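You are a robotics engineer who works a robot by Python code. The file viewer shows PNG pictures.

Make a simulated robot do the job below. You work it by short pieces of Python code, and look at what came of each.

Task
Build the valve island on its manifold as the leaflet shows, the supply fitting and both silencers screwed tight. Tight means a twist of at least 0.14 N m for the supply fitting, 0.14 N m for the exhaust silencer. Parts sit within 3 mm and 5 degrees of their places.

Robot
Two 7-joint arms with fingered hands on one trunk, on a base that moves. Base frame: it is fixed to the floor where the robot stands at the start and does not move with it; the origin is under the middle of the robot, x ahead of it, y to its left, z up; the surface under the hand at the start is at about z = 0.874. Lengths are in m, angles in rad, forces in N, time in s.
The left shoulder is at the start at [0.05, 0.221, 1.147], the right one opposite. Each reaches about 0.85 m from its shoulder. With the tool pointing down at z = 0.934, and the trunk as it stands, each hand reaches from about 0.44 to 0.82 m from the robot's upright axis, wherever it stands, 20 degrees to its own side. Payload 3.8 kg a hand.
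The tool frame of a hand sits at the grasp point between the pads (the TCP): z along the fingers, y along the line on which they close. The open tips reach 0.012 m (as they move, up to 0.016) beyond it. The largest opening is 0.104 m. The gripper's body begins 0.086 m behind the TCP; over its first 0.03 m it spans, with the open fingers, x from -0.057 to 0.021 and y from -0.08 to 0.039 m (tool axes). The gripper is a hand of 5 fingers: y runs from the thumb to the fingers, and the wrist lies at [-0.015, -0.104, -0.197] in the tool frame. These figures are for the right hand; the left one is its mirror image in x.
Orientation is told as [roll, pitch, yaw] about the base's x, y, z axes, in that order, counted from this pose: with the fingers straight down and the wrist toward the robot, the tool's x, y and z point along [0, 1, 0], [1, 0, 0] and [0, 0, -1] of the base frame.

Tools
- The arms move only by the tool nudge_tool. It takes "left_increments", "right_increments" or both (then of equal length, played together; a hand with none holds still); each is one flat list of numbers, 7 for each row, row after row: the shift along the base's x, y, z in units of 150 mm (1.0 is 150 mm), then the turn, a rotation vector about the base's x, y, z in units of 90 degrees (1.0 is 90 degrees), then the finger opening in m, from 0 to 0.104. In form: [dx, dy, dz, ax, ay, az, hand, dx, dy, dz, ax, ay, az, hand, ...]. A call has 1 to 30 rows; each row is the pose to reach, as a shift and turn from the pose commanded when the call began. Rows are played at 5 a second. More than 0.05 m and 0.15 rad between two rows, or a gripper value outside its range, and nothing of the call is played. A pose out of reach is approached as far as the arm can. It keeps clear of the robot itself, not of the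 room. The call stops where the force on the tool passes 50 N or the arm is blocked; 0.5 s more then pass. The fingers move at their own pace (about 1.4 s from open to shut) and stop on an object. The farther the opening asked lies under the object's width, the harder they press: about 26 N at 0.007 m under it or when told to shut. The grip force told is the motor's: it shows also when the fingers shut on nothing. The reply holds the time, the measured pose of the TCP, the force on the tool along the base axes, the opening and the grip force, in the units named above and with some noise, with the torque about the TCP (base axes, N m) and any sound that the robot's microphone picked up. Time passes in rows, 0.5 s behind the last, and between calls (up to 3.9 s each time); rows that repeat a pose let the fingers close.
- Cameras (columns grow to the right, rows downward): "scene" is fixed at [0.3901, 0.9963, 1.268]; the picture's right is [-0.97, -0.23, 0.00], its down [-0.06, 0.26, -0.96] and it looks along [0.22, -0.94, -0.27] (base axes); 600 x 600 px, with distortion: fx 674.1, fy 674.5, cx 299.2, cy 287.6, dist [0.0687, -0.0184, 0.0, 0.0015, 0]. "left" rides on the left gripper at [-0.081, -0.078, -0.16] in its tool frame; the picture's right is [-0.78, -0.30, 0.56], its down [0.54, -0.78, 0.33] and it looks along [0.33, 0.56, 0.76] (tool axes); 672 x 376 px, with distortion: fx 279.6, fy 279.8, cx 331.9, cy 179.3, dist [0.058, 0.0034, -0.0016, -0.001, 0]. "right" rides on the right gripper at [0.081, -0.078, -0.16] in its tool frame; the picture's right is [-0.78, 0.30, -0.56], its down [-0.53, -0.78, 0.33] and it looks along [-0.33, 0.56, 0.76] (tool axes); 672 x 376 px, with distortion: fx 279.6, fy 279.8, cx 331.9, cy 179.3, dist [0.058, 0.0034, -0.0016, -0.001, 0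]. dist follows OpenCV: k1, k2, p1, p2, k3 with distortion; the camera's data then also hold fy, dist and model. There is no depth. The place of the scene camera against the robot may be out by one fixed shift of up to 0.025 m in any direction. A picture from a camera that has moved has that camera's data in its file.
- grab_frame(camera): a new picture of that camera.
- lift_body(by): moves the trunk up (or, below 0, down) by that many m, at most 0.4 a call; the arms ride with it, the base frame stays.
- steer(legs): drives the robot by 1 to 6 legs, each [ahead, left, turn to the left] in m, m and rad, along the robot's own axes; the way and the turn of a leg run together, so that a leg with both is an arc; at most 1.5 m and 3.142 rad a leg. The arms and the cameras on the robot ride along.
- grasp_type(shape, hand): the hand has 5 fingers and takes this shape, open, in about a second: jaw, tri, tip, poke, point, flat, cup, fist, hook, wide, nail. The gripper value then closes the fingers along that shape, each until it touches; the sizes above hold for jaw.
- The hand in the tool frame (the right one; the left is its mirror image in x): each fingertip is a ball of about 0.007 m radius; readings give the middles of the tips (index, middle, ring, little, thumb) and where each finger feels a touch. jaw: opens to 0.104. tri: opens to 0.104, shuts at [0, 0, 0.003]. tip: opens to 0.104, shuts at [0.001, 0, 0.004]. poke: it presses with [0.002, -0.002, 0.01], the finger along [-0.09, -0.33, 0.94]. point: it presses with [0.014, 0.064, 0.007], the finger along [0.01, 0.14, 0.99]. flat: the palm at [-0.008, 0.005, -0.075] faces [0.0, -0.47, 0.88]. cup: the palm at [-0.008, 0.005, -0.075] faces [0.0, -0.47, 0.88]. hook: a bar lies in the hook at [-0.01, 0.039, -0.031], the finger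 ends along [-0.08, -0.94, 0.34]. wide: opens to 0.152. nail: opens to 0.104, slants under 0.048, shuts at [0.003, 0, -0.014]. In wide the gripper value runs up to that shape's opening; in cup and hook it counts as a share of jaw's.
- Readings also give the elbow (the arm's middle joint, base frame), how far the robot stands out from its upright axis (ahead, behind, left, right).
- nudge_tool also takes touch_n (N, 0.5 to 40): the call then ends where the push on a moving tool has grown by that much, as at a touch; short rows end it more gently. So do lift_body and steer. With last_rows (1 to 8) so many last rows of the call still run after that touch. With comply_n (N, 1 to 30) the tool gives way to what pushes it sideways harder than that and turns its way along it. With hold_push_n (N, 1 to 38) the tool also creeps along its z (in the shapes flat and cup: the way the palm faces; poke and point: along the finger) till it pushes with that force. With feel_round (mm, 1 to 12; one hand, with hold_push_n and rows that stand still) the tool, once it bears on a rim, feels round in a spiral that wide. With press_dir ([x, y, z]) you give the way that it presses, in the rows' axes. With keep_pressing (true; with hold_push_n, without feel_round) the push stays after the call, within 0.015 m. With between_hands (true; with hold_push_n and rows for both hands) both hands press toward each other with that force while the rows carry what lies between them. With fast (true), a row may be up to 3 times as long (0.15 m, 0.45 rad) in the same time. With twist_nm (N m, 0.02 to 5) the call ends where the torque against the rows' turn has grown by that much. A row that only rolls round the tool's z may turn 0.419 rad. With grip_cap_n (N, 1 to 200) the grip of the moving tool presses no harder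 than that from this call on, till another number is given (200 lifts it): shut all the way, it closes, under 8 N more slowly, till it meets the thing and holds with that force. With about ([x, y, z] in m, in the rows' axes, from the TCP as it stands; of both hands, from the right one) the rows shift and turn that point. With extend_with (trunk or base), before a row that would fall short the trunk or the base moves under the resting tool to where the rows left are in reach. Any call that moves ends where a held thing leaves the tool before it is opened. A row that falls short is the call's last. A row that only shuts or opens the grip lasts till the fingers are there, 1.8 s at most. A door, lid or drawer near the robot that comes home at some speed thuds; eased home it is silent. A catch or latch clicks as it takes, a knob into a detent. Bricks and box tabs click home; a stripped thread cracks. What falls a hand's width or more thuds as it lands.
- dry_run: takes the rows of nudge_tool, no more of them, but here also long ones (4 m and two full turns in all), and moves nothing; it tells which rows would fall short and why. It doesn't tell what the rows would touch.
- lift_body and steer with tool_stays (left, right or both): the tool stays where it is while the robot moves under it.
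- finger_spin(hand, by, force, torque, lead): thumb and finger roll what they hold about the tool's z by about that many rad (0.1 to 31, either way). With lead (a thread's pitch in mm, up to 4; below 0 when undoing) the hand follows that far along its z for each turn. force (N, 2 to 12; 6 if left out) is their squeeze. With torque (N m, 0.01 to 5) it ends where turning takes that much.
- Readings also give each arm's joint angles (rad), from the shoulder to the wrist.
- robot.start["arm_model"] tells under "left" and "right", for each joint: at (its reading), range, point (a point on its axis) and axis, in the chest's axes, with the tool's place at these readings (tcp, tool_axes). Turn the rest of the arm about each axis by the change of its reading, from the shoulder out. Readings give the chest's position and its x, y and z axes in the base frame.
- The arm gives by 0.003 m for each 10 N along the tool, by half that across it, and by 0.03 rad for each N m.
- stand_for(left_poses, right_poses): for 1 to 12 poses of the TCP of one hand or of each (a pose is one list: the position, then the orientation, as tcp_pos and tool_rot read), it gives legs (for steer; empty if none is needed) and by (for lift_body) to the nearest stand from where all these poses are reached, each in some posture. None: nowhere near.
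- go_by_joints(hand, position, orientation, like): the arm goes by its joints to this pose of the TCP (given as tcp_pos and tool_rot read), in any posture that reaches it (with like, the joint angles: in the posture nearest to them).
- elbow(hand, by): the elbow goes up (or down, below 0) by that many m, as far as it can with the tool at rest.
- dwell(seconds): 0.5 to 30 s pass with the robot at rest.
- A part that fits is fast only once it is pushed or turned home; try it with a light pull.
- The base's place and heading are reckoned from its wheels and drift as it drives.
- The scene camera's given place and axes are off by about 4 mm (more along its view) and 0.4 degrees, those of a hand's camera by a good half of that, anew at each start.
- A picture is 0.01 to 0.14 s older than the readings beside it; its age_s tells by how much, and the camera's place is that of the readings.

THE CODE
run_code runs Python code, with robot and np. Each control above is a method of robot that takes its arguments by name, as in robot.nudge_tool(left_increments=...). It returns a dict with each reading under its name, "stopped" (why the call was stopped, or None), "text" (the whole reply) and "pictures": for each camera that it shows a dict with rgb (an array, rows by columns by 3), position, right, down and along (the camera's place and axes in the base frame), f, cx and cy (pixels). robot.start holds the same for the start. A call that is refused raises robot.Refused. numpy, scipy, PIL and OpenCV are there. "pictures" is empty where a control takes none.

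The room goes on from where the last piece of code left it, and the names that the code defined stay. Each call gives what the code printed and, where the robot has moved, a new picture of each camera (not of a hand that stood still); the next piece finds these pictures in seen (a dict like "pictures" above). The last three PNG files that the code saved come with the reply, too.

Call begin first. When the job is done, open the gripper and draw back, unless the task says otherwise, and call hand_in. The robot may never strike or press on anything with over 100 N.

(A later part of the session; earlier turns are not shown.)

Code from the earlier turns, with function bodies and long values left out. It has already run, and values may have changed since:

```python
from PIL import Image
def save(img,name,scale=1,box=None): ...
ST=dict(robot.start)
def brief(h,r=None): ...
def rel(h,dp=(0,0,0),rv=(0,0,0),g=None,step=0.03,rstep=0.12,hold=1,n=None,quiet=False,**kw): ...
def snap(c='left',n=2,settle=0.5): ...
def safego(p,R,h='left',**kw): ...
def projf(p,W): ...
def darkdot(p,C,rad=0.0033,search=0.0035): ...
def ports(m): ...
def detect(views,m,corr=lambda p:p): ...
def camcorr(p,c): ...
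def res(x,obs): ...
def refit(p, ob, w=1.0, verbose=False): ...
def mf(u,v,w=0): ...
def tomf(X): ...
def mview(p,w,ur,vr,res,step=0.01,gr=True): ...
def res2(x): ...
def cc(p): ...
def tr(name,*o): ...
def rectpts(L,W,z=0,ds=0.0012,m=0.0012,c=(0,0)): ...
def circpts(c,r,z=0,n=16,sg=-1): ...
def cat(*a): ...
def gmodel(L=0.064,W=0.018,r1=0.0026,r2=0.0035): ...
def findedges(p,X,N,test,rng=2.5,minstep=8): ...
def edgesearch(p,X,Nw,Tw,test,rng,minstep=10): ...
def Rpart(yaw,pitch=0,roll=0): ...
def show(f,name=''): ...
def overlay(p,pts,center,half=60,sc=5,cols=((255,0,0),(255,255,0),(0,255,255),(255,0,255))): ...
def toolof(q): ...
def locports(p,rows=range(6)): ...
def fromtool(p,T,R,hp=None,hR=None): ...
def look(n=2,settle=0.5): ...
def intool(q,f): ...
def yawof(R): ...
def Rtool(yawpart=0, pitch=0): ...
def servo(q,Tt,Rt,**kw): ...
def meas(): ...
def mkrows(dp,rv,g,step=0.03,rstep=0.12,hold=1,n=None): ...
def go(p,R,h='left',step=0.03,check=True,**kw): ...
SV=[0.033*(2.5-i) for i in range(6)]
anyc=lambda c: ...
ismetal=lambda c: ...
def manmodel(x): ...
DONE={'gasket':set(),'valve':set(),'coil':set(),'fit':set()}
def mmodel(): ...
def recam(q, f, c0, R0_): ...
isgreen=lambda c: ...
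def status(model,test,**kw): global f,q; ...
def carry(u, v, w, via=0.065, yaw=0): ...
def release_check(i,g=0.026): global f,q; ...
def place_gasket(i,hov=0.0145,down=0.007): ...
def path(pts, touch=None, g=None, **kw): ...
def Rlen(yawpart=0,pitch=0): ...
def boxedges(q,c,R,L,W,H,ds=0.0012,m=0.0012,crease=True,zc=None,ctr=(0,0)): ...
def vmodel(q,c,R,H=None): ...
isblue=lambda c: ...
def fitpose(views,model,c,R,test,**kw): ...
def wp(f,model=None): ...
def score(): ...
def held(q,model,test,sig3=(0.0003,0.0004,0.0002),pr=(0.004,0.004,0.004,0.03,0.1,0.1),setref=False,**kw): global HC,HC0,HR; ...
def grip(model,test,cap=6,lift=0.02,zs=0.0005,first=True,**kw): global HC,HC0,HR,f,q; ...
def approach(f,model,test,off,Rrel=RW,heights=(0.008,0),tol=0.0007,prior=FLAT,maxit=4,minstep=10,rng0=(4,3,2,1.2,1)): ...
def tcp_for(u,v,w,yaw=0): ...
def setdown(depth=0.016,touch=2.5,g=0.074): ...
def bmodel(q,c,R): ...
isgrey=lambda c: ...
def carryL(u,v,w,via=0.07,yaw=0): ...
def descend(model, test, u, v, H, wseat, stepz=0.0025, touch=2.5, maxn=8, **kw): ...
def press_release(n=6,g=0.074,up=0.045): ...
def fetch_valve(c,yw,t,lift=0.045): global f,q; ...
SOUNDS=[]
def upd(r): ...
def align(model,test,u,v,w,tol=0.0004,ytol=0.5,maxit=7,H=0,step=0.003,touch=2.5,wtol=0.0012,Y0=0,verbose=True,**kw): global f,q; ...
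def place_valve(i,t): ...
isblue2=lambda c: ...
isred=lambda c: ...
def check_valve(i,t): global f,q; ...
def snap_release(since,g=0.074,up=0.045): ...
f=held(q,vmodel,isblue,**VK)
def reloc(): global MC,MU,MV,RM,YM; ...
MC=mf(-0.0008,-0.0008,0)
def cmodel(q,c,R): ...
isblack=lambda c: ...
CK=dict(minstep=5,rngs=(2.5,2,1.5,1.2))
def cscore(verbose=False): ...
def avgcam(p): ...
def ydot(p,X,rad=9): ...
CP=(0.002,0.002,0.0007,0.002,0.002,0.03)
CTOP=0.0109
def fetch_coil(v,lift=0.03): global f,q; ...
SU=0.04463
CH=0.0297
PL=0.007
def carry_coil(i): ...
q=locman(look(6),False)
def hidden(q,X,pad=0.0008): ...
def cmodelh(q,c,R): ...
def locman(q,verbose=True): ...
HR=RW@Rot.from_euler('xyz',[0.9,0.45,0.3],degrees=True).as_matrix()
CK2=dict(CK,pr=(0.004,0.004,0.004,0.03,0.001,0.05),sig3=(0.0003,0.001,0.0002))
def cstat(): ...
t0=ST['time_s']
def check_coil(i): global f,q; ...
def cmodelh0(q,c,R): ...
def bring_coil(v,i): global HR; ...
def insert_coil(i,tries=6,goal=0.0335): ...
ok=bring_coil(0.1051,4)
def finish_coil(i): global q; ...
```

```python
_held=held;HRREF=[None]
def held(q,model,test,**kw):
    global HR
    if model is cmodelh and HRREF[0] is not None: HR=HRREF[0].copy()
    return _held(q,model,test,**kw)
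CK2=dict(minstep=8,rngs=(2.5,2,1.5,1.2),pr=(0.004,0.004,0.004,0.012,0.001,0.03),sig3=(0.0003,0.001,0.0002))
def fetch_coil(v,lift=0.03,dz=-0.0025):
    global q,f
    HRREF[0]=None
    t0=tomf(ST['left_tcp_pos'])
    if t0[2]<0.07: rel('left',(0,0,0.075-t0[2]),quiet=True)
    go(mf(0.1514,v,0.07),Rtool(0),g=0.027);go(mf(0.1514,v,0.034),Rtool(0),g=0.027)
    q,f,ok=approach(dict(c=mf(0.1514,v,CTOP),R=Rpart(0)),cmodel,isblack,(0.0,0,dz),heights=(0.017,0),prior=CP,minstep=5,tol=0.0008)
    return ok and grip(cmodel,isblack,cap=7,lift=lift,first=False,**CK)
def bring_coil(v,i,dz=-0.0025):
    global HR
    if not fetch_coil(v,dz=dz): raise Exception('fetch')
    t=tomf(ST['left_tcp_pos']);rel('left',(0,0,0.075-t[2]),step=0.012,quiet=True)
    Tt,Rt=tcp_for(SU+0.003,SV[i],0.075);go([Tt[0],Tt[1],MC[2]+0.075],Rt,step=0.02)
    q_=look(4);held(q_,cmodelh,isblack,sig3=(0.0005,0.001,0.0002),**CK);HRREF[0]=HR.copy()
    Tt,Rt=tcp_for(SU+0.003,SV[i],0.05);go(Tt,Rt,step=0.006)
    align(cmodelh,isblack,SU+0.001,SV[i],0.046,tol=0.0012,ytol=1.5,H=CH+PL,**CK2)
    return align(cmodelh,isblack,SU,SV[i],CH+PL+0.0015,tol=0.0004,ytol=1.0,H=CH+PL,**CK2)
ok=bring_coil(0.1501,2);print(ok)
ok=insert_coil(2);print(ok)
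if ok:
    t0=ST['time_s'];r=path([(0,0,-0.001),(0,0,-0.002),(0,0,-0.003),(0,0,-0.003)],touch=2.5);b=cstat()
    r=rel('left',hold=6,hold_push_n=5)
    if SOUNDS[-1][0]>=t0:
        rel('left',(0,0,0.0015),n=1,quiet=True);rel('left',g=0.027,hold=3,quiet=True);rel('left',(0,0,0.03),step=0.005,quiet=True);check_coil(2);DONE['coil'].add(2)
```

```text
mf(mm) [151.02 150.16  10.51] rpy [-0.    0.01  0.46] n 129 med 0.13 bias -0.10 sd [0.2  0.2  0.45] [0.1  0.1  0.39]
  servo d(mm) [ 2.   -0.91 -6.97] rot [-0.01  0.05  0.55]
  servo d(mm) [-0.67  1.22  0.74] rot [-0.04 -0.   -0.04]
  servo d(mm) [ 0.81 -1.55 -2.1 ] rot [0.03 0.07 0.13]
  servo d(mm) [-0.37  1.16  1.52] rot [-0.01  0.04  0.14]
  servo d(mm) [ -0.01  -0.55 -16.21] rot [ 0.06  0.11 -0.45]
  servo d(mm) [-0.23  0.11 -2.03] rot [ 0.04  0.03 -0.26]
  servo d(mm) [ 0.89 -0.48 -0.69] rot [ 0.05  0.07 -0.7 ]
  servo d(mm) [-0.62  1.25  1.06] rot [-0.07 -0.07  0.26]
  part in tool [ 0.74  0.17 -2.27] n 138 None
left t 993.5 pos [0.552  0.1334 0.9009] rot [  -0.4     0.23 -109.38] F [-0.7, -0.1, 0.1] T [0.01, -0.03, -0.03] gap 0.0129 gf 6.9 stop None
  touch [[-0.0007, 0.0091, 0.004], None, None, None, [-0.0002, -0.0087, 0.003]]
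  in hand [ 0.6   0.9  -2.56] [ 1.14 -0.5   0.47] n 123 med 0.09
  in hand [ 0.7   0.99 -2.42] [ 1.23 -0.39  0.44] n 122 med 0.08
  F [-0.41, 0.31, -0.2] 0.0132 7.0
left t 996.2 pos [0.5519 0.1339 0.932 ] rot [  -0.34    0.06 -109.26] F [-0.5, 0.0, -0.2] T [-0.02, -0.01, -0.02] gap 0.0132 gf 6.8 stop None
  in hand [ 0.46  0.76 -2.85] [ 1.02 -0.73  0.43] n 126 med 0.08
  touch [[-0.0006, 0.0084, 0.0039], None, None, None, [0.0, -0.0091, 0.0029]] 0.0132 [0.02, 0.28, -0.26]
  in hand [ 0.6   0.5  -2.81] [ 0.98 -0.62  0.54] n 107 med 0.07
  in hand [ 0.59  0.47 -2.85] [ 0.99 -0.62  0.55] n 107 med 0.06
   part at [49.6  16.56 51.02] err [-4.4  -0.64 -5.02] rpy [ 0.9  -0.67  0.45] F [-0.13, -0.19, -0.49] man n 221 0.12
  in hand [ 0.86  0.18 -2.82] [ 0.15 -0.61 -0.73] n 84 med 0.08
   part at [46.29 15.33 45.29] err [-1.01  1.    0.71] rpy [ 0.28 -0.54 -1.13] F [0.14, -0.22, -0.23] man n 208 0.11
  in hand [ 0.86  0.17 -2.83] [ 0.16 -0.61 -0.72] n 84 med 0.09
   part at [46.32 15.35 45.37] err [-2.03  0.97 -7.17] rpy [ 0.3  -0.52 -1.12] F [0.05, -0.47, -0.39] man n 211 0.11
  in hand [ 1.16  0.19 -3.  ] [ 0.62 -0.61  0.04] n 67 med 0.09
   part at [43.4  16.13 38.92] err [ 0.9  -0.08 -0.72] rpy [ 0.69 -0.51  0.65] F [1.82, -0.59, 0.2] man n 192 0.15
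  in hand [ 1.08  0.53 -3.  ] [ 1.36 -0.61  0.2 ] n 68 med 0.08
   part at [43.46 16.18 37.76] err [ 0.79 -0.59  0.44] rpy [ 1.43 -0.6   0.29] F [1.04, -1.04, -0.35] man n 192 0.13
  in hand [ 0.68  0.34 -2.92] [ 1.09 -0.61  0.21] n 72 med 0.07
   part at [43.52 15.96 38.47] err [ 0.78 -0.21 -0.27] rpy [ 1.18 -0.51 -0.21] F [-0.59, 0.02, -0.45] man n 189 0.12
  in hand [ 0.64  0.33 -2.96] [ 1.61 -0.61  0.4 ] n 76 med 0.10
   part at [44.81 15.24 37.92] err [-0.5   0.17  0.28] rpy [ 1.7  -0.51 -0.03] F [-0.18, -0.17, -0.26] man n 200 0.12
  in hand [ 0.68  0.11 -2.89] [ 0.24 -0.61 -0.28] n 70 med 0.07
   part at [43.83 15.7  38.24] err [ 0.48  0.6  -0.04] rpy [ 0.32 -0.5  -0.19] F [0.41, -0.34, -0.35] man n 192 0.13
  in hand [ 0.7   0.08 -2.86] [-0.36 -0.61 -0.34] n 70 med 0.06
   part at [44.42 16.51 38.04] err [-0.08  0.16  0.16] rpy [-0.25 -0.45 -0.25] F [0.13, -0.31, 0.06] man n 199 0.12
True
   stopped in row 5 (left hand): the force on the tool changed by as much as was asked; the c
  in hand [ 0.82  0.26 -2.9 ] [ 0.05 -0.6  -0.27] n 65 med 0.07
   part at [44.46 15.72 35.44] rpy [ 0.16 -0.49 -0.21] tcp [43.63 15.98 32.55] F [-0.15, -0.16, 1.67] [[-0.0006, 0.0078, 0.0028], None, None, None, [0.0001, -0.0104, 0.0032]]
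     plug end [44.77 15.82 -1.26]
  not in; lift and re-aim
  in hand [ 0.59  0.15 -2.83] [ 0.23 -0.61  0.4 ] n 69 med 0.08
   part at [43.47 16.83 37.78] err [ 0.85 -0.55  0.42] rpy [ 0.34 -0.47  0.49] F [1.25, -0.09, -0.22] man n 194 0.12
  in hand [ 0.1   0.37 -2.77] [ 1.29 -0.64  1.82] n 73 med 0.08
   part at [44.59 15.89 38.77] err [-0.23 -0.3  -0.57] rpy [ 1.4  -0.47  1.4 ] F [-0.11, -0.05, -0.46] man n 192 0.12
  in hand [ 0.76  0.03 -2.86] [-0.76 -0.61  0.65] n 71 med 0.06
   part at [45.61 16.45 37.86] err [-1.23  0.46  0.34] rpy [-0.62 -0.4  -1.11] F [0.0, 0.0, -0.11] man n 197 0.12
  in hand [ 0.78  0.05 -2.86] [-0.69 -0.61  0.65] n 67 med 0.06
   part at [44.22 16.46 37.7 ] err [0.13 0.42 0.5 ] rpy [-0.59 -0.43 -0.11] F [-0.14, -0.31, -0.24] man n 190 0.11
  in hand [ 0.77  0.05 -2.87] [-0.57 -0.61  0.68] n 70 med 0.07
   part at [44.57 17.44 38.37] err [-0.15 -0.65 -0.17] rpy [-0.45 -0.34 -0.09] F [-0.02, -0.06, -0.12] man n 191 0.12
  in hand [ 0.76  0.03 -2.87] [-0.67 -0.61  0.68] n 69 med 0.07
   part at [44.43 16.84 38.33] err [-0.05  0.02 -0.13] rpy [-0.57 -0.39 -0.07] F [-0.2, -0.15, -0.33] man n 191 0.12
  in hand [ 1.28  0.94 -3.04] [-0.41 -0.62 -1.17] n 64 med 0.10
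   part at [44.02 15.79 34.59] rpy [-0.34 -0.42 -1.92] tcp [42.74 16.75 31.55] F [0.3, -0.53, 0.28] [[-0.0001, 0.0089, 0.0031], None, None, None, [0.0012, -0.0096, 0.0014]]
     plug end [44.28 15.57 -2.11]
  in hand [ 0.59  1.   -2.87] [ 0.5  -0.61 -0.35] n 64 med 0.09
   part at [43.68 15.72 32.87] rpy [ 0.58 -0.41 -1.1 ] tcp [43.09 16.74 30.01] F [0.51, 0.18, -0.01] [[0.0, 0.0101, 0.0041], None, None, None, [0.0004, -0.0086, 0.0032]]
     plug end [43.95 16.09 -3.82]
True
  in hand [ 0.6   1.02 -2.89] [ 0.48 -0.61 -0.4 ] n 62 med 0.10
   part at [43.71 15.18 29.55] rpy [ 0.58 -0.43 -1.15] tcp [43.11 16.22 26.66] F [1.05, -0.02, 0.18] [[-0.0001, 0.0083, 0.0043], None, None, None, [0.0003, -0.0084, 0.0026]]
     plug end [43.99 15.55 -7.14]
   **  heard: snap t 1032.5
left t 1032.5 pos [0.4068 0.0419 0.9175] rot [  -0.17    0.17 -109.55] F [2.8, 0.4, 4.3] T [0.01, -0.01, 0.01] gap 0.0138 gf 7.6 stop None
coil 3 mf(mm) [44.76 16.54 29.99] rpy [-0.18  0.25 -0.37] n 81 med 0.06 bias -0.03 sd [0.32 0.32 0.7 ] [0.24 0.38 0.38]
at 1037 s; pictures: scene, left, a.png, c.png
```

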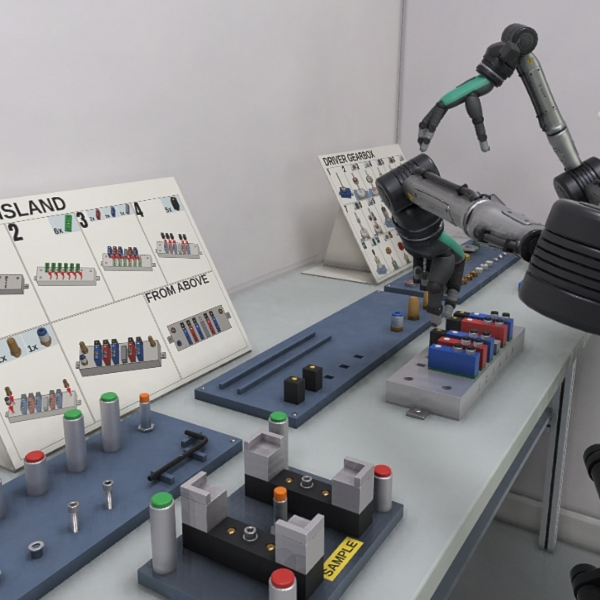

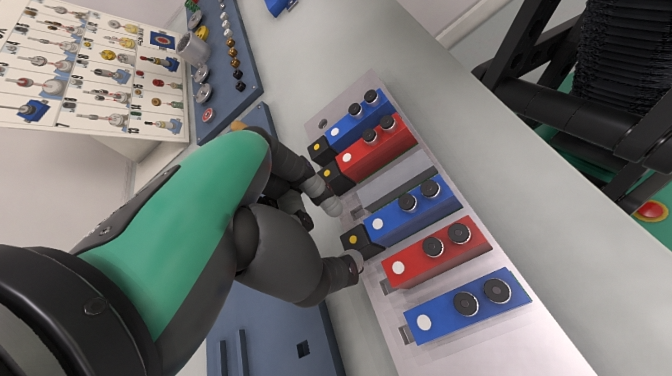

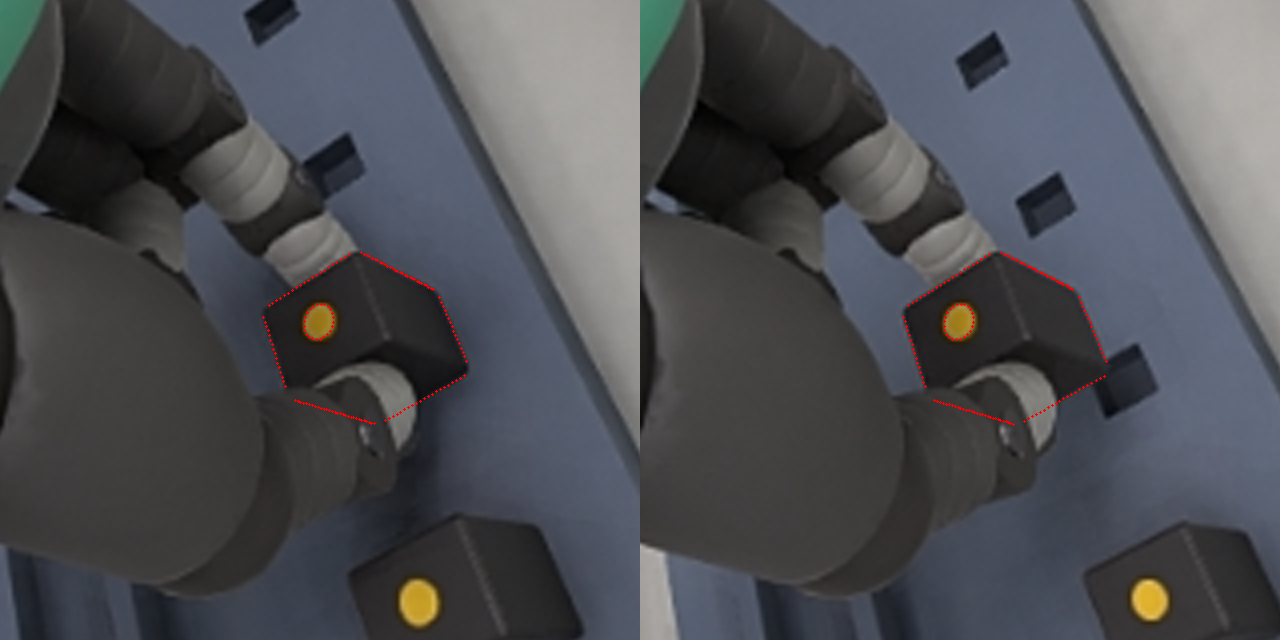

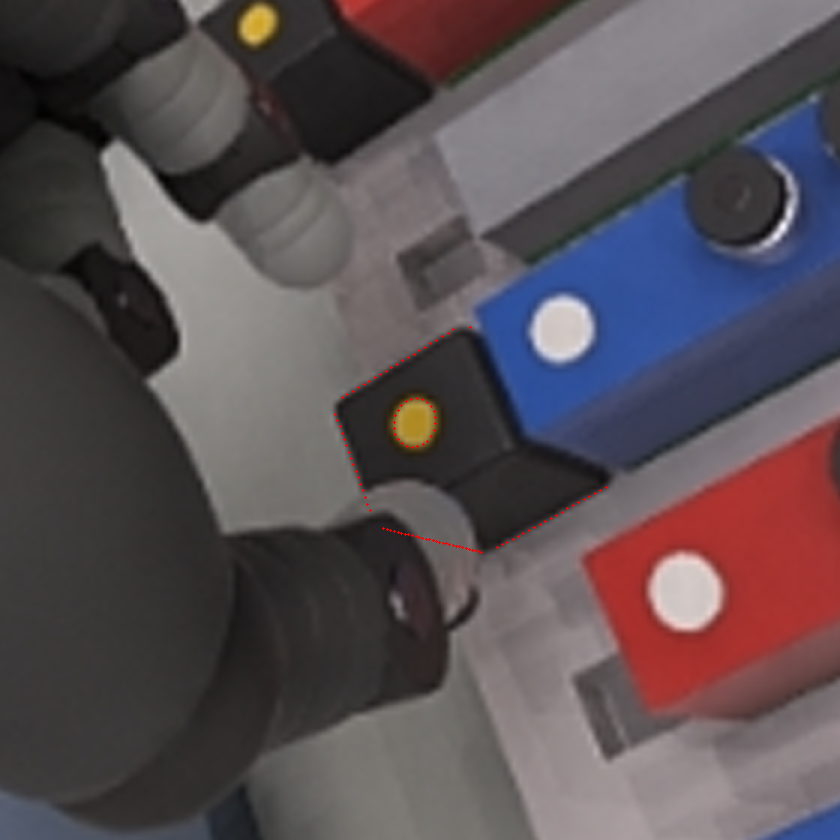

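```python
def finish_coil(i):
    global q
    t0=ST['time_s']
    if tomf(f['c'])[2]>0.0333: r=path([(0,0,-0.0012),(0,0,-0.0012)],touch=2);b=cstat()
    if tomf(f['c'])[2]>0.0337: print('not deep');return False
    rel('left',g=0.0215,hold=3,quiet=True);print('  open',ST['left_finger_gap'],ST.get('left_touch'),ST['left_wrist_force'])
    rel('left',(0,0,0.022),step=0.004,quiet=True)
    check_coil(i)
    if tomf(f['c'])[2]>0.034: print('stands high');return False
    rel('left',(0,0,0.012),quiet=True)
    upd(robot.grasp_type(shape='poke',hand='left'))
    q=locman(look(),False)
    servo(q,mf(SU+0.003,SV[i]+0.001,0.047),Rtool(0),step=0.004,quiet=True,touch_n=2)
    r=rel('left',(0,0,-0.010),n=10,touch_n=2,quiet=True);print(ST.get('left_touch'),tomf(ST['left_tcp_pos']))
    if not r['stopped']: print('no touch');return False
    for n in(6,9):
        r=rel('left',hold=6,hold_push_n=n,press_dir=[0,0,-1]);
        if any('snap' in l and t>=t0 for t,l in SOUNDS): break
    else: print('NO SNAP')
    rel('left',(0,0,0.025),step=0.005,quiet=True)
    upd(robot.grasp_type(shape='tip',hand='left'));rel('left',g=0.027,hold=2,quiet=True)
    check_coil(i)
    ok=any('snap' in l and t>=t0 for t,l in SOUNDS)
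    if ok: DONE['coil'].add(i)
    return ok
ok=bring_coil(0.1951,1,dz=-0.0012);print(ok)
ok=insert_coil(1,goal=0.0330);print(ok)
if ok: print(finish_coil(1))
```

```text
mf(mm) [150.49 195.25  11.19] rpy [0.07 0.02 0.37] n 125 med 0.11 bias -0.05 sd [0.2  0.2  0.47] [0.1  0.1  0.38]
  servo d(mm) [ 1.39  0.15 -7.83] rot [0.23 0.1  0.09]
  servo d(mm) [ -0.36   0.29 -16.95] rot [-0.12 -0.2   0.13]
  servo d(mm) [ 0.24 -1.05 -0.87] rot [ 0.02  0.19 -0.08]
  part in tool [ 0.77  0.51 -1.78] n 132 None
left t 1050.0 pos [0.5659 0.1758 0.9015] rot [   0.17    0.06 -108.58] F [-0.7, 0.3, -0.9] T [-0.02, -0.01, -0.01] gap 0.014 gf 7.3 stop None
  touch [[-0.0009, 0.0082, 0.0037], None, None, None, [0.0002, -0.0101, 0.0019]]
  in hand [ 0.83 -0.57 -1.63] [-0.68  0.67 -0.83] n 117 med 0.08
  in hand [ 0.82 -0.58 -1.66] [-0.68  0.7  -0.84] n 115 med 0.08
  F [0.02, -0.07, -0.14] 0.0138 7.7
left t 1052.7 pos [0.5656 0.1763 0.9326] rot [   0.29    0.06 -108.58] F [0.3, 0.3, 0.5] T [-0.01, -0.04, -0.03] gap 0.0138 gf 7.2 stop None
  in hand [ 0.9  -0.52 -1.55] [-0.64  0.61 -1.38] n 122 med 0.07
  touch [[-0.0008, 0.0075, 0.0037], None, None, None, [-0.0005, -0.0101, 0.001]] 0.0138 [-0.17, 0.62, 0.08]
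  in hand [ 0.54 -0.37 -1.62] [-0.84  1.15 -1.14] n 101 med 0.12
  in hand [ 0.69 -0.29 -1.5 ] [-0.39  1.14 -0.64] n 106 med 0.06
   part at [48.51 51.07 50.  ] err [-1.99 -1.42 -4.  ] rpy [-0.26  1.39 -0.92] F [0.06, -0.52, -0.44] man n 235 0.15
  in hand [ 0.86  0.2  -1.58] [0.44 1.16 1.63] n 80 med 0.08
   part at [46.99 49.15 46.34] err [-0.38  0.01 -0.34] rpy [0.59 1.51 2.38] F [-0.15, 0.21, -0.35] man n 226 0.13
  in hand [ 0.87  0.18 -1.59] [0.31 1.16 1.61] n 78 med 0.10
   part at [46.79 48.62 45.47] err [-0.22  0.64  0.53] rpy [0.38 1.47 0.03] F [0.23, 0.16, -0.19] man n 226 0.13
  in hand [ 1.   -0.15 -1.58] [-0.35  1.16  0.63] n 75 med 0.07
   part at [46.94 48.93 45.46] err [-1.36  0.73 -7.26] rpy [-0.27  1.48 -0.95] F [0.17, 0.36, -0.41] man n 229 0.13
  in hand [ 0.99 -0.16 -1.6 ] [-0.22  1.17  0.37] n 65 med 0.06
   part at [44.98 49.49 37.93] err [0.63 0.09 0.27] rpy [-0.15  1.53 -0.7 ] F [-0.19, -0.13, -0.45] man n 206 0.15
  in hand [ 1.75  0.07 -1.82] [ 0.97  1.15 -4.05] n 72 med 0.07
   part at [46.24 49.28 39.04] err [-0.71 -0.5  -0.84] rpy [ 1.02  1.49 -4.16] F [0.13, -0.09, -0.6] man n 208 0.13
  in hand [ 1.38 -0.1  -1.69] [ 0.35  1.14 -2.43] n 68 med 0.07
   part at [45.59 48.82 37.17] err [-0.08  0.37  1.03] rpy [0.53 1.35 1.49] F [-0.3, -0.14, -0.67] man n 207 0.18
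  in hand [ 1.21  0.12 -1.63] [ 0.63  1.15 -1.23] n 71 med 0.08
   part at [45.57 49.63 38.57] err [-0.03 -0.61 -0.37] rpy [0.8  1.41 1.62] F [0.16, -0.07, -0.05] man n 215 0.21
  in hand [ 1.11  0.21 -1.63] [ 0.75  1.15 -0.7 ] n 71 med 0.10
   part at [45.23 49.36 38.93] err [ 0.31 -0.44 -0.73] rpy [0.92 1.42 0.53] F [-0.16, 0.0, -0.36] man n 211 0.13
  in hand [ 1.13  0.23 -1.62] [ 0.81  1.15 -0.71] n 68 med 0.09
   part at [46.15 49.27 37.95] err [-0.64 -0.4   0.25] rpy [ 0.97  1.38 -0.29] F [-0.15, -0.11, -0.3] man n 210 0.13
  in hand [ 1.11  0.22 -1.62] [ 0.85  1.15 -0.66] n 69 med 0.10
   part at [45.91 48.78 38.72] err [-0.36  0.06 -0.52] rpy [ 1.02  1.44 -0.22] F [-0.39, -0.42, -0.6] man n 215 0.16
True
   stopped in row 5 (left hand): the force on the tool changed by as much as was asked; the c
  in hand [ 1.2   0.31 -1.69] [ 0.27  1.16 -0.65] n 58 med 0.07
   part at [44.55 47.11 35.75] rpy [ 0.44  1.4  -0.22] tcp [43.34 47.42 34.07] F [0.44, 0.25, 0.98] [[0.0001, 0.0082, 0.0037], None, None, None, [-0.0003, -0.0096, 0.0014]]
     plug end [43.66 47.39 -0.94]
  not in; lift and re-aim
  in hand [ 0.99 -0.07 -1.64] [ 0.11  1.16 -0.67] n 60 med 0.08
   part at [44.62 47.48 37.21] err [0.91 1.84 0.99] rpy [ 0.27  1.41 -0.24] F [0.16, 0.08, -0.25] man n 208 0.14
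  in hand [ 1.05 -0.04 -1.61] [ 0.24  1.15 -0.63] n 73 med 0.08
   part at [45.48 50.27 38.36] err [ 0.04 -1.03 -0.16] rpy [0.41 1.38 0.3 ] F [-0.01, 0.2, -0.29] man n 212 0.15
  in hand [ 1.05 -0.06 -1.61] [ 0.07  1.15 -0.7 ] n 68 med 0.08
   part at [44.74 49.5  39.16] err [ 0.8  -0.14 -0.96] rpy [0.22 1.41 0.24] F [-0.3, -0.03, -0.21] man n 210 0.14
  in hand [ 1.03 -0.06 -1.62] [ 0.11  1.15 -0.53] n 73 med 0.09
   part at [45.78 49.28 38.51] err [-0.2   0.05 -0.31] rpy [ 0.26  1.48 -0.09] F [-0.25, 0.08, -0.12] man n 215 0.13
  in hand [ 1.04 -0.1  -1.6 ] [-0.12  1.17 -0.13] n 68 med 0.08
   part at [46.94 49.13 31.83] rpy [0.05 1.46 0.31] tcp [45.89 49.03 30.24] F [-0.02, -0.23, -0.31] [[-0.0005, 0.0078, 0.0043], None, None, None, [0.0004, -0.0096, 0.0027]]
     plug end [46.01 49.16 -4.85]
True
  open 0.0205 [[-0.0014, 0.0245, 0.0023], None, None, None, None] [1.4, 2.8, 0.5]
coil 2 mf(mm) [44.79 49.92 30.22] rpy [-0.12  0.47  0.35] n 84 med 0.08 bias -0.06 sd [0.33 0.32 0.71] [0.25 0.31 0.37]
  servo d(mm) [  2.27   1.66 -17.22] rot [-0.2  -0.26 -0.46]
   **  heard: snap t 1095.2
left t 1095.2 pos [0.4185 0.0729 0.9325] rot [   0.     -0.4  -108.86] F [-0.8, 0.2, 1.9] T [-0.02, 0.0, -0.01] gap 0.0 gf 0.0 stop stopped in row 9 (left hand): the force on the tool changed by as much as was asked; the commanded pose now lies on the row's line, as far along as the tool got
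[[-0.0048, 0.0039, 0.0113], None, None, None, None] [0.0451 0.0495 0.0393]
left t 1096.8 pos [0.4183 0.0725 0.9324] rot [   0.11   -0.4  -108.86] F [0.7, -1.1, 5.4] T [-0.04, 0.05, 0.04] gap 0.0 gf 0.1 stop None
coil 2 mf(mm) [44.63 49.65 30.6 ] rpy [-0.15  0.51  0.31] n 103 med 0.06 bias -0.04 sd [0.29 0.3  0.7 ] [0.23 0.29 0.37]
True
at 1102 s; pictures: scene, left, a.png, c.png
```

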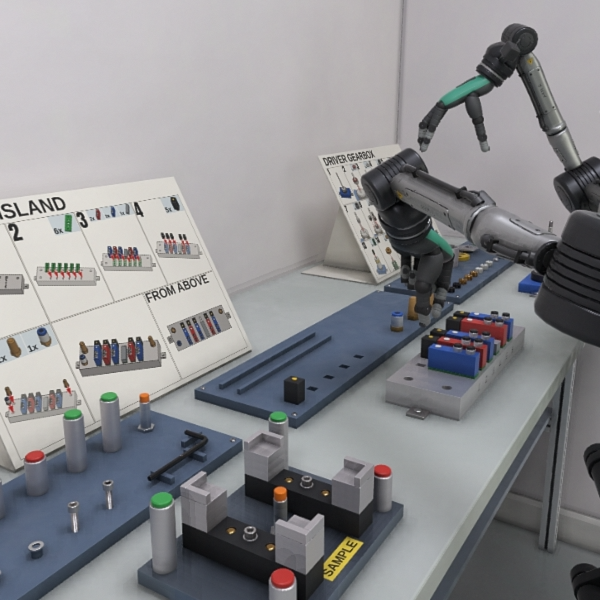

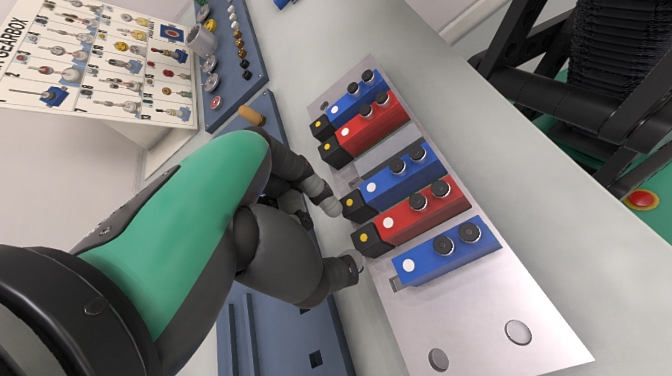

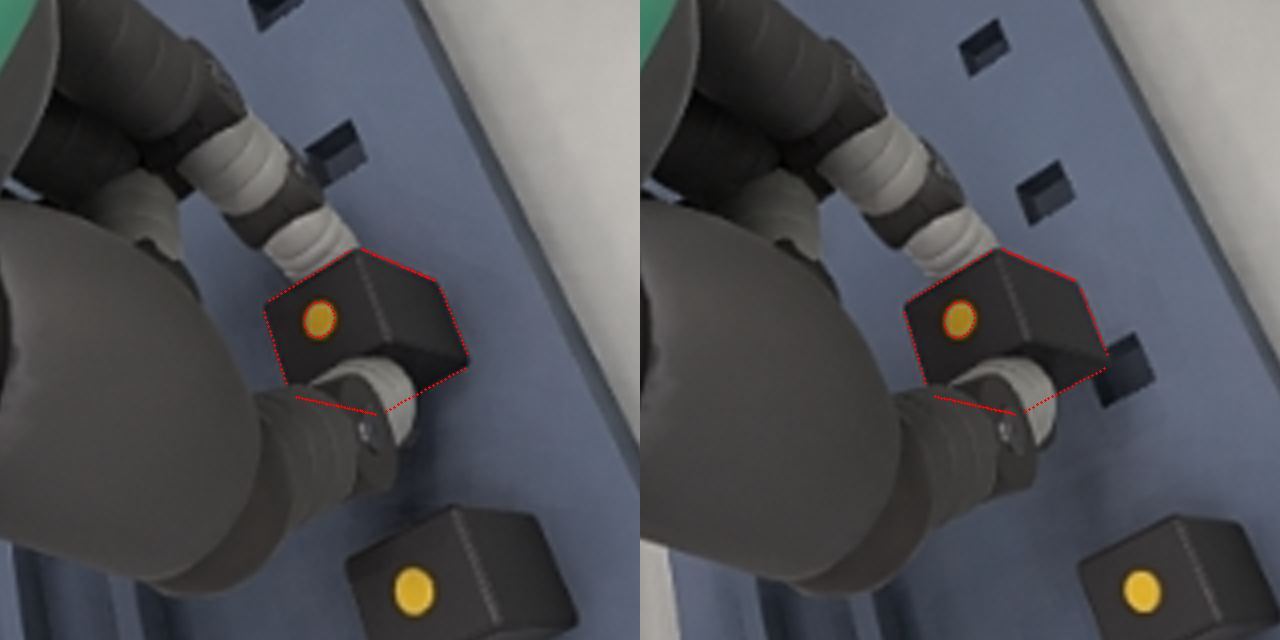

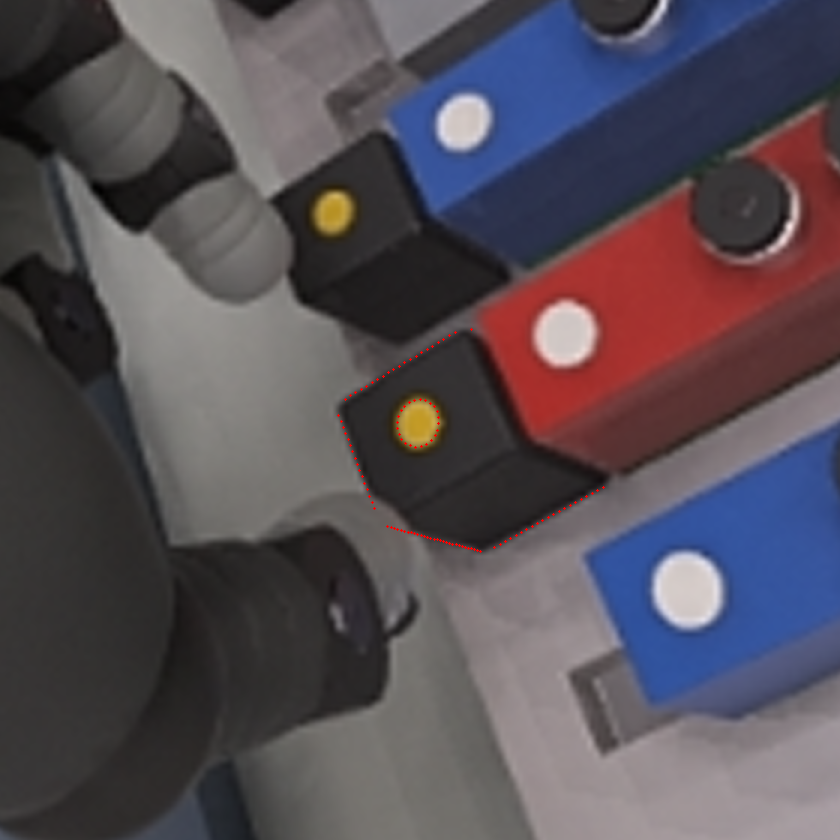

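```python
brief('left')
print(DONE)
```

```text
left t 1102.4 pos [0.4212 0.0742 0.9558] rot [   0.     -0.29 -108.69] F [0.6, -0.7, -0.1] T [-0.01, -0.01, 0.04] gap 0.0287 gf 0.1 stop None
{'gasket': {0, 1, 2, 3, 4, 5}, 'valve': {0, 1, 2, 3, 4, 5}, 'coil': {1, 2, 4, 5}, 'fit': set()}
at 1102 s; pictures: none, as the robot has not moved
```

```python
ok=bring_coil(0.2402,0,dz=-0.0012);print(ok)
```

```text
mf(mm) [152.01 240.48  11.  ] rpy [0.05 0.02 0.7 ] n 129 med 0.11 bias -0.07 sd [0.2  0.2  0.48] [0.1  0.1  0.37]
  servo d(mm) [-0.21 -1.13 -8.42] rot [-0.3   0.15  0.71]
  servo d(mm) [1.03 0.75 1.38] rot [-0.02 -0.32  0.07]
  servo d(mm) [-1.2  -0.22  0.46] rot [ 0.17  0.08 -0.32]
  servo d(mm) [  0.08  -0.76 -17.62] rot [0.18 0.01 0.33]
  servo d(mm) [ 0.74 -0.05 -0.34] rot [ 0.23  0.13 -0.87]
  part in tool [-0.09 -0.14 -0.67] n 125 None
left t 1117.3 pos [0.5801 0.2183 0.9037] rot [  -0.34    0.46 -109.09] F [0.1, 0.4, 0.3] T [-0.03, -0.01, -0.02] gap 0.0146 gf 7.2 stop None
  touch [[-0.0002, 0.0081, 0.0035], None, None, None, [0.0005, -0.0098, 0.0021]]
  in hand [ 0.17  0.36 -0.59] [ 0.9   0.19 -0.45] n 125 med 0.08
  in hand [ 0.21  0.39 -0.52] [ 0.9   0.23 -0.48] n 127 med 0.08
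  F [-0.08, -0.02, 0.16] 0.0146 7.5
left t 1120.3 pos [0.5792 0.2179 0.9308] rot [  -0.34    0.46 -109.09] F [-0.6, -0.3, -1.1] T [0.0, 0.0, 0.01] gap 0.0146 gf 7.3 stop None
  in hand [ 0.2   0.44 -0.43] [ 1.03 -0.16 -0.48] n 124 med 0.08
  touch [[-0.0004, 0.0082, 0.0037], None, None, None, [0.0004, -0.0103, 0.0029]] 0.0146 [0.03, 0.01, -0.35]
  in hand [ 0.22  0.37 -0.49] [ 0.83 -0.09 -0.66] n 103 med 0.09
  in hand [ 0.25  0.43 -0.46] [ 1.26 -0.11 -0.48] n 98 med 0.07
   part at [46.65 85.08 50.02] err [-1.23 -3.22 -4.02] rpy [ 1.   -0.32 -0.33] F [-0.14, -0.27, -0.25] man n 217 0.20
  in hand [ 0.24  0.43 -0.45] [ 1.07 -0.11 -0.11] n 82 med 0.07
   part at [46.1  81.95 45.91] err [-0.64  0.02  0.09] rpy [ 0.83 -0.27  0.03] F [0.35, 0.12, -0.52] man n 216 0.21
  in hand [ 0.23  0.43 -0.46] [ 1.05 -0.1  -0.13] n 80 med 0.06
   part at [46.02 81.92 45.94] err [-1.58  0.07 -7.74] rpy [ 0.81 -0.29  0.01] F [-0.16, 0.15, -0.3] man n 218 0.22
  in hand [ 0.29  0.37 -0.49] [ 1.05 -0.1  -0.67] n 68 med 0.07
   part at [43.73 81.92 38.46] err [ 0.79  0.07 -0.26] rpy [ 0.8  -0.17 -0.53] F [0.6, -0.06, -0.17] man n 196 0.20
  in hand [ 0.23  0.41 -0.5 ] [ 1.78 -0.09 -0.54] n 70 med 0.11
   part at [45.23 81.31 38.45] err [-0.78  0.23 -0.25] rpy [ 1.51 -0.28  0.12] F [-0.15, -0.29, -0.16] man n 189 0.20
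  in hand [ 0.21  0.42 -0.5 ] [ 1.47 -0.1  -0.38] n 62 med 0.07
   part at [43.99 81.51 37.82] err [0.53 0.24 0.38] rpy [ 1.17 -0.17  0.3 ] F [0.24, -0.05, -0.23] man n 194 0.19
  in hand [ 0.23  0.4  -0.49] [ 1.45 -0.1  -0.41] n 68 med 0.08
   part at [44.62 81.55 38.05] err [-0.12  0.2   0.15] rpy [ 1.17 -0.21  0.23] F [-0.38, -0.14, -0.4] man n 195 0.21
True
at 1136 s; pictures: scene, left, a.png
```

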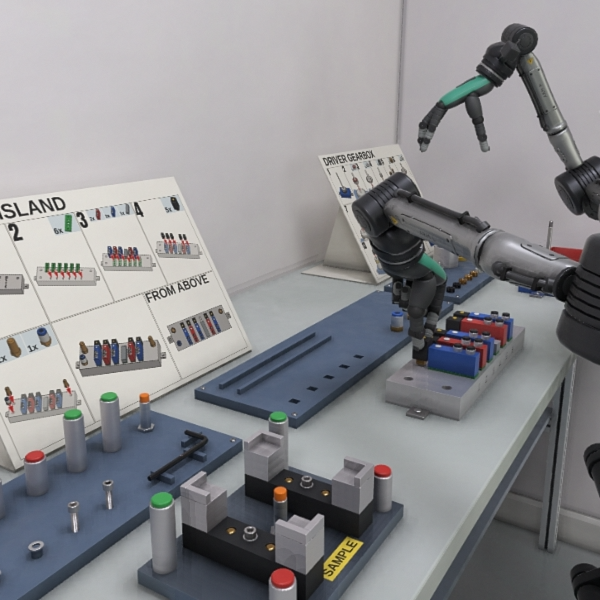

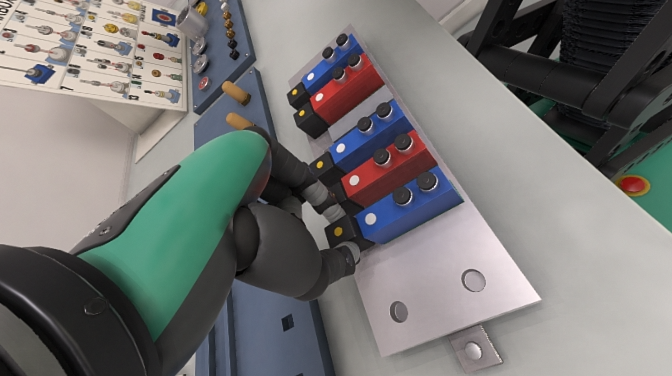

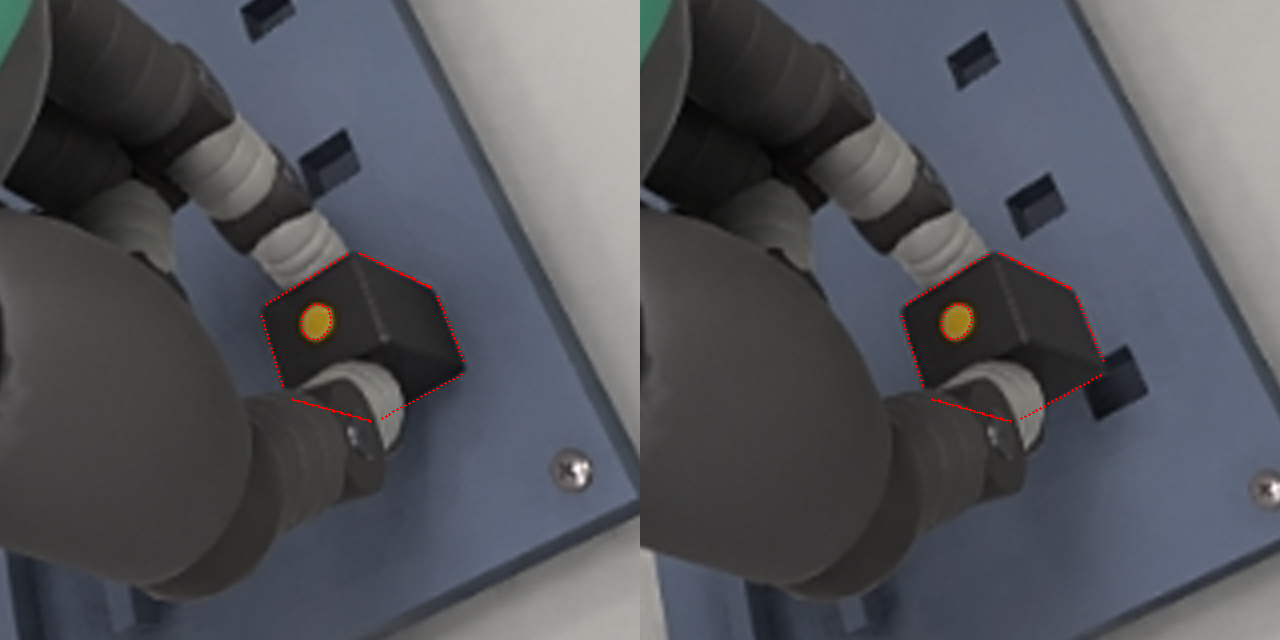

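```python
ok=insert_coil(0,goal=0.0330);print(ok)
if ok: print(finish_coil(0))
```

```text
stopped in row 5 (left hand): the force on the tool changed by as much as was asked; the c
  in hand [ 0.29  0.47 -0.51] [ 1.17 -0.1  -0.36] n 69 med 0.06
   part at [44.23 81.8  36.32] rpy [ 0.9  -0.21  0.31] tcp [43.93 82.26 35.81] F [0.43, 0.13, -0.22] [[0.0, 0.0078, 0.004], None, None, None, [-0.0002, -0.0107, 0.0028]]
     plug end [44.36 82.38 -0.38]
  not in; lift and re-aim
  in hand [ 0.25  0.44 -0.48] [ 1.18 -0.1  -0.46] n 70 med 0.07
   part at [44.57 81.85 37.86] err [-0.05  0.05  0.34] rpy [ 0.93 -0.18  0.19] F [0.06, -0.44, -0.68] man n 192 0.21
  in hand [ 0.24  0.45 -0.48] [ 1.16 -0.1  -0.44] n 68 med 0.06
   part at [45.16 81.65 33.65] rpy [ 0.9  -0.21  0.22] tcp [44.91 82.09 33.16] F [-0.14, 0.02, -0.47] [[0.0004, 0.0084, 0.0042], None, None, None, [-0.0003, -0.0102, 0.0029]]
     plug end [45.29 82.23 -3.05]
True
  in hand [ 0.24  0.45 -0.49] [ 1.18 -0.1  -0.54] n 70 med 0.06
   part at [45.39 81.62 32.22] rpy [ 0.94 -0.16  0.11] tcp [45.15 82.06 31.73] F [0.15, 0.01, -0.54] [[-0.0006, 0.0078, 0.0039], None, None, None, [-0.0008, -0.0103, 0.0032]]
     plug end [45.49 82.22 -4.48]
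  open 0.0207 [[-0.0014, 0.0242, 0.0039], None, None, None, None] [1.4, 3.6, 0.5]
coil 1 mf(mm) [44.75 82.81 30.48] rpy [-0.04  0.17 -0.15] n 81 med 0.06 bias -0.04 sd [0.33 0.32 0.7 ] [0.25 0.3  0.37]
  servo d(mm) [  2.83   0.35 -19.42] rot [ 0.25  0.13 -0.67]
   **  heard: snap t 1154.2
left t 1154.2 pos [0.4316 0.1039 0.9322] rot [   0.06    0.06 -109.15] F [0.1, 0.1, 1.3] T [-0.01, 0.01, 0.03] gap 0.0 gf 0.0 stop stopped in row 9 (left hand): the force on the tool changed by as much as was asked; the commanded pose now lies on the row's line, as far along as the tool got
[[-0.0055, 0.004, 0.0101], None, None, None, None] [0.0475 0.083  0.039 ]
left t 1155.7 pos [0.4315 0.1036 0.9319] rot [   0.11   -0.06 -109.03] F [0.6, -1.1, 5.9] T [-0.03, -0.01, -0.01] gap 0.0 gf 0.0 stop None
coil 1 mf(mm) [44.55 82.67 30.86] rpy [-0.09  0.45 -0.09] n 96 med 0.06 bias -0.04 sd [0.32 0.32 0.73] [0.24 0.29 0.37]
True
at 1161 s; pictures: scene, left, c.png
```

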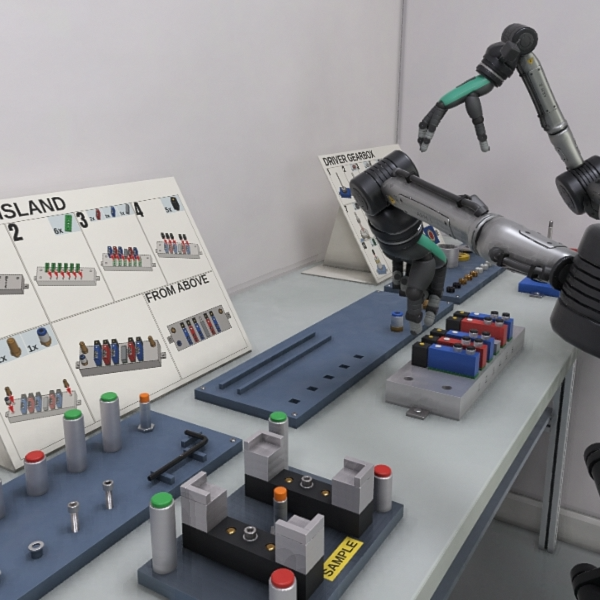

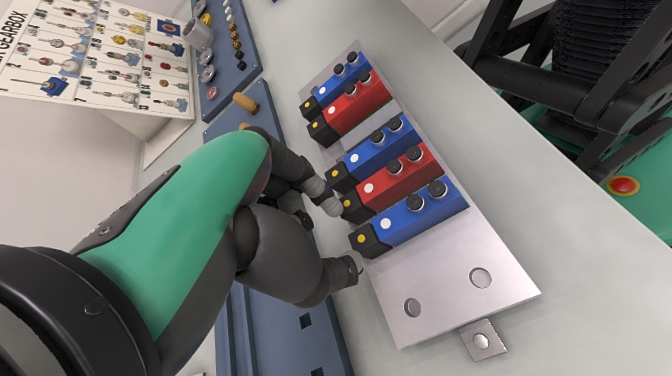

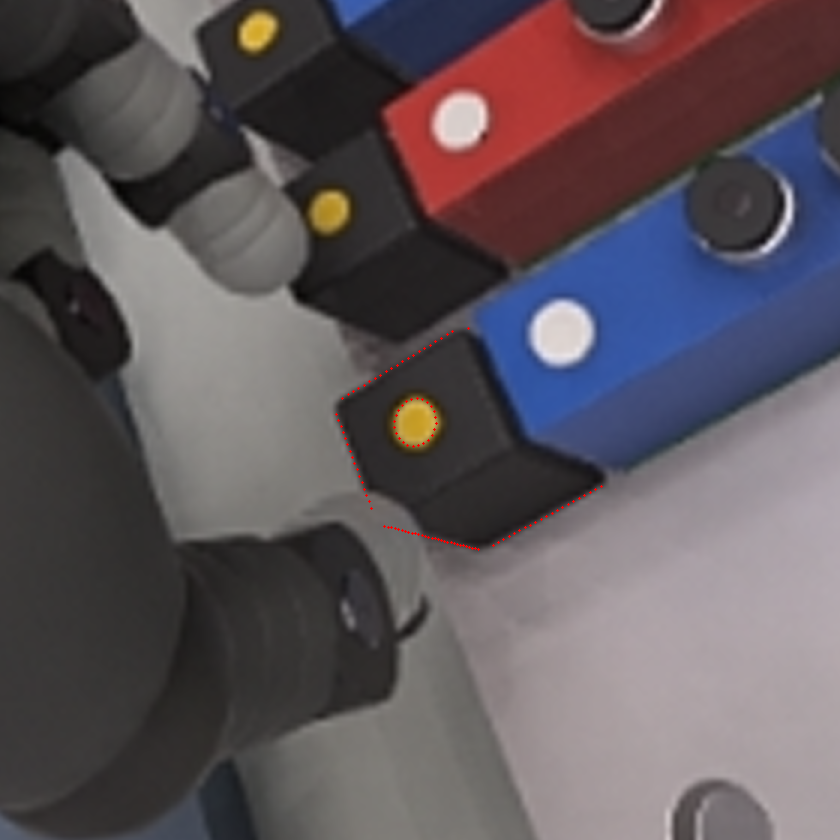

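```python
rel('left',(0,0,0.03),quiet=True)
go(mf(0.15,-0.03,0.075),Rtool(0),step=0.025)
qA=look(4);brief('left');print(ST['left_elbow'])
save(qA['rgb'],'a.png',2)
save(overlay(qA,[],mf(0.1515,-0.0776,0),70,7),'b.png',1)
```

```text
left t 1165.5 pos [ 0.4924 -0.0367  0.9685] rot [  -0.17    0.11 -108.75] F [-0.1, 0.0, 0.3] T [-0.03, 0.0, 0.0] gap 0.0264 gf 0.1 stop None
[0.3399, 0.3173, 1.129]
at 1165 s; pictures: scene, left, a.png, b.png
```

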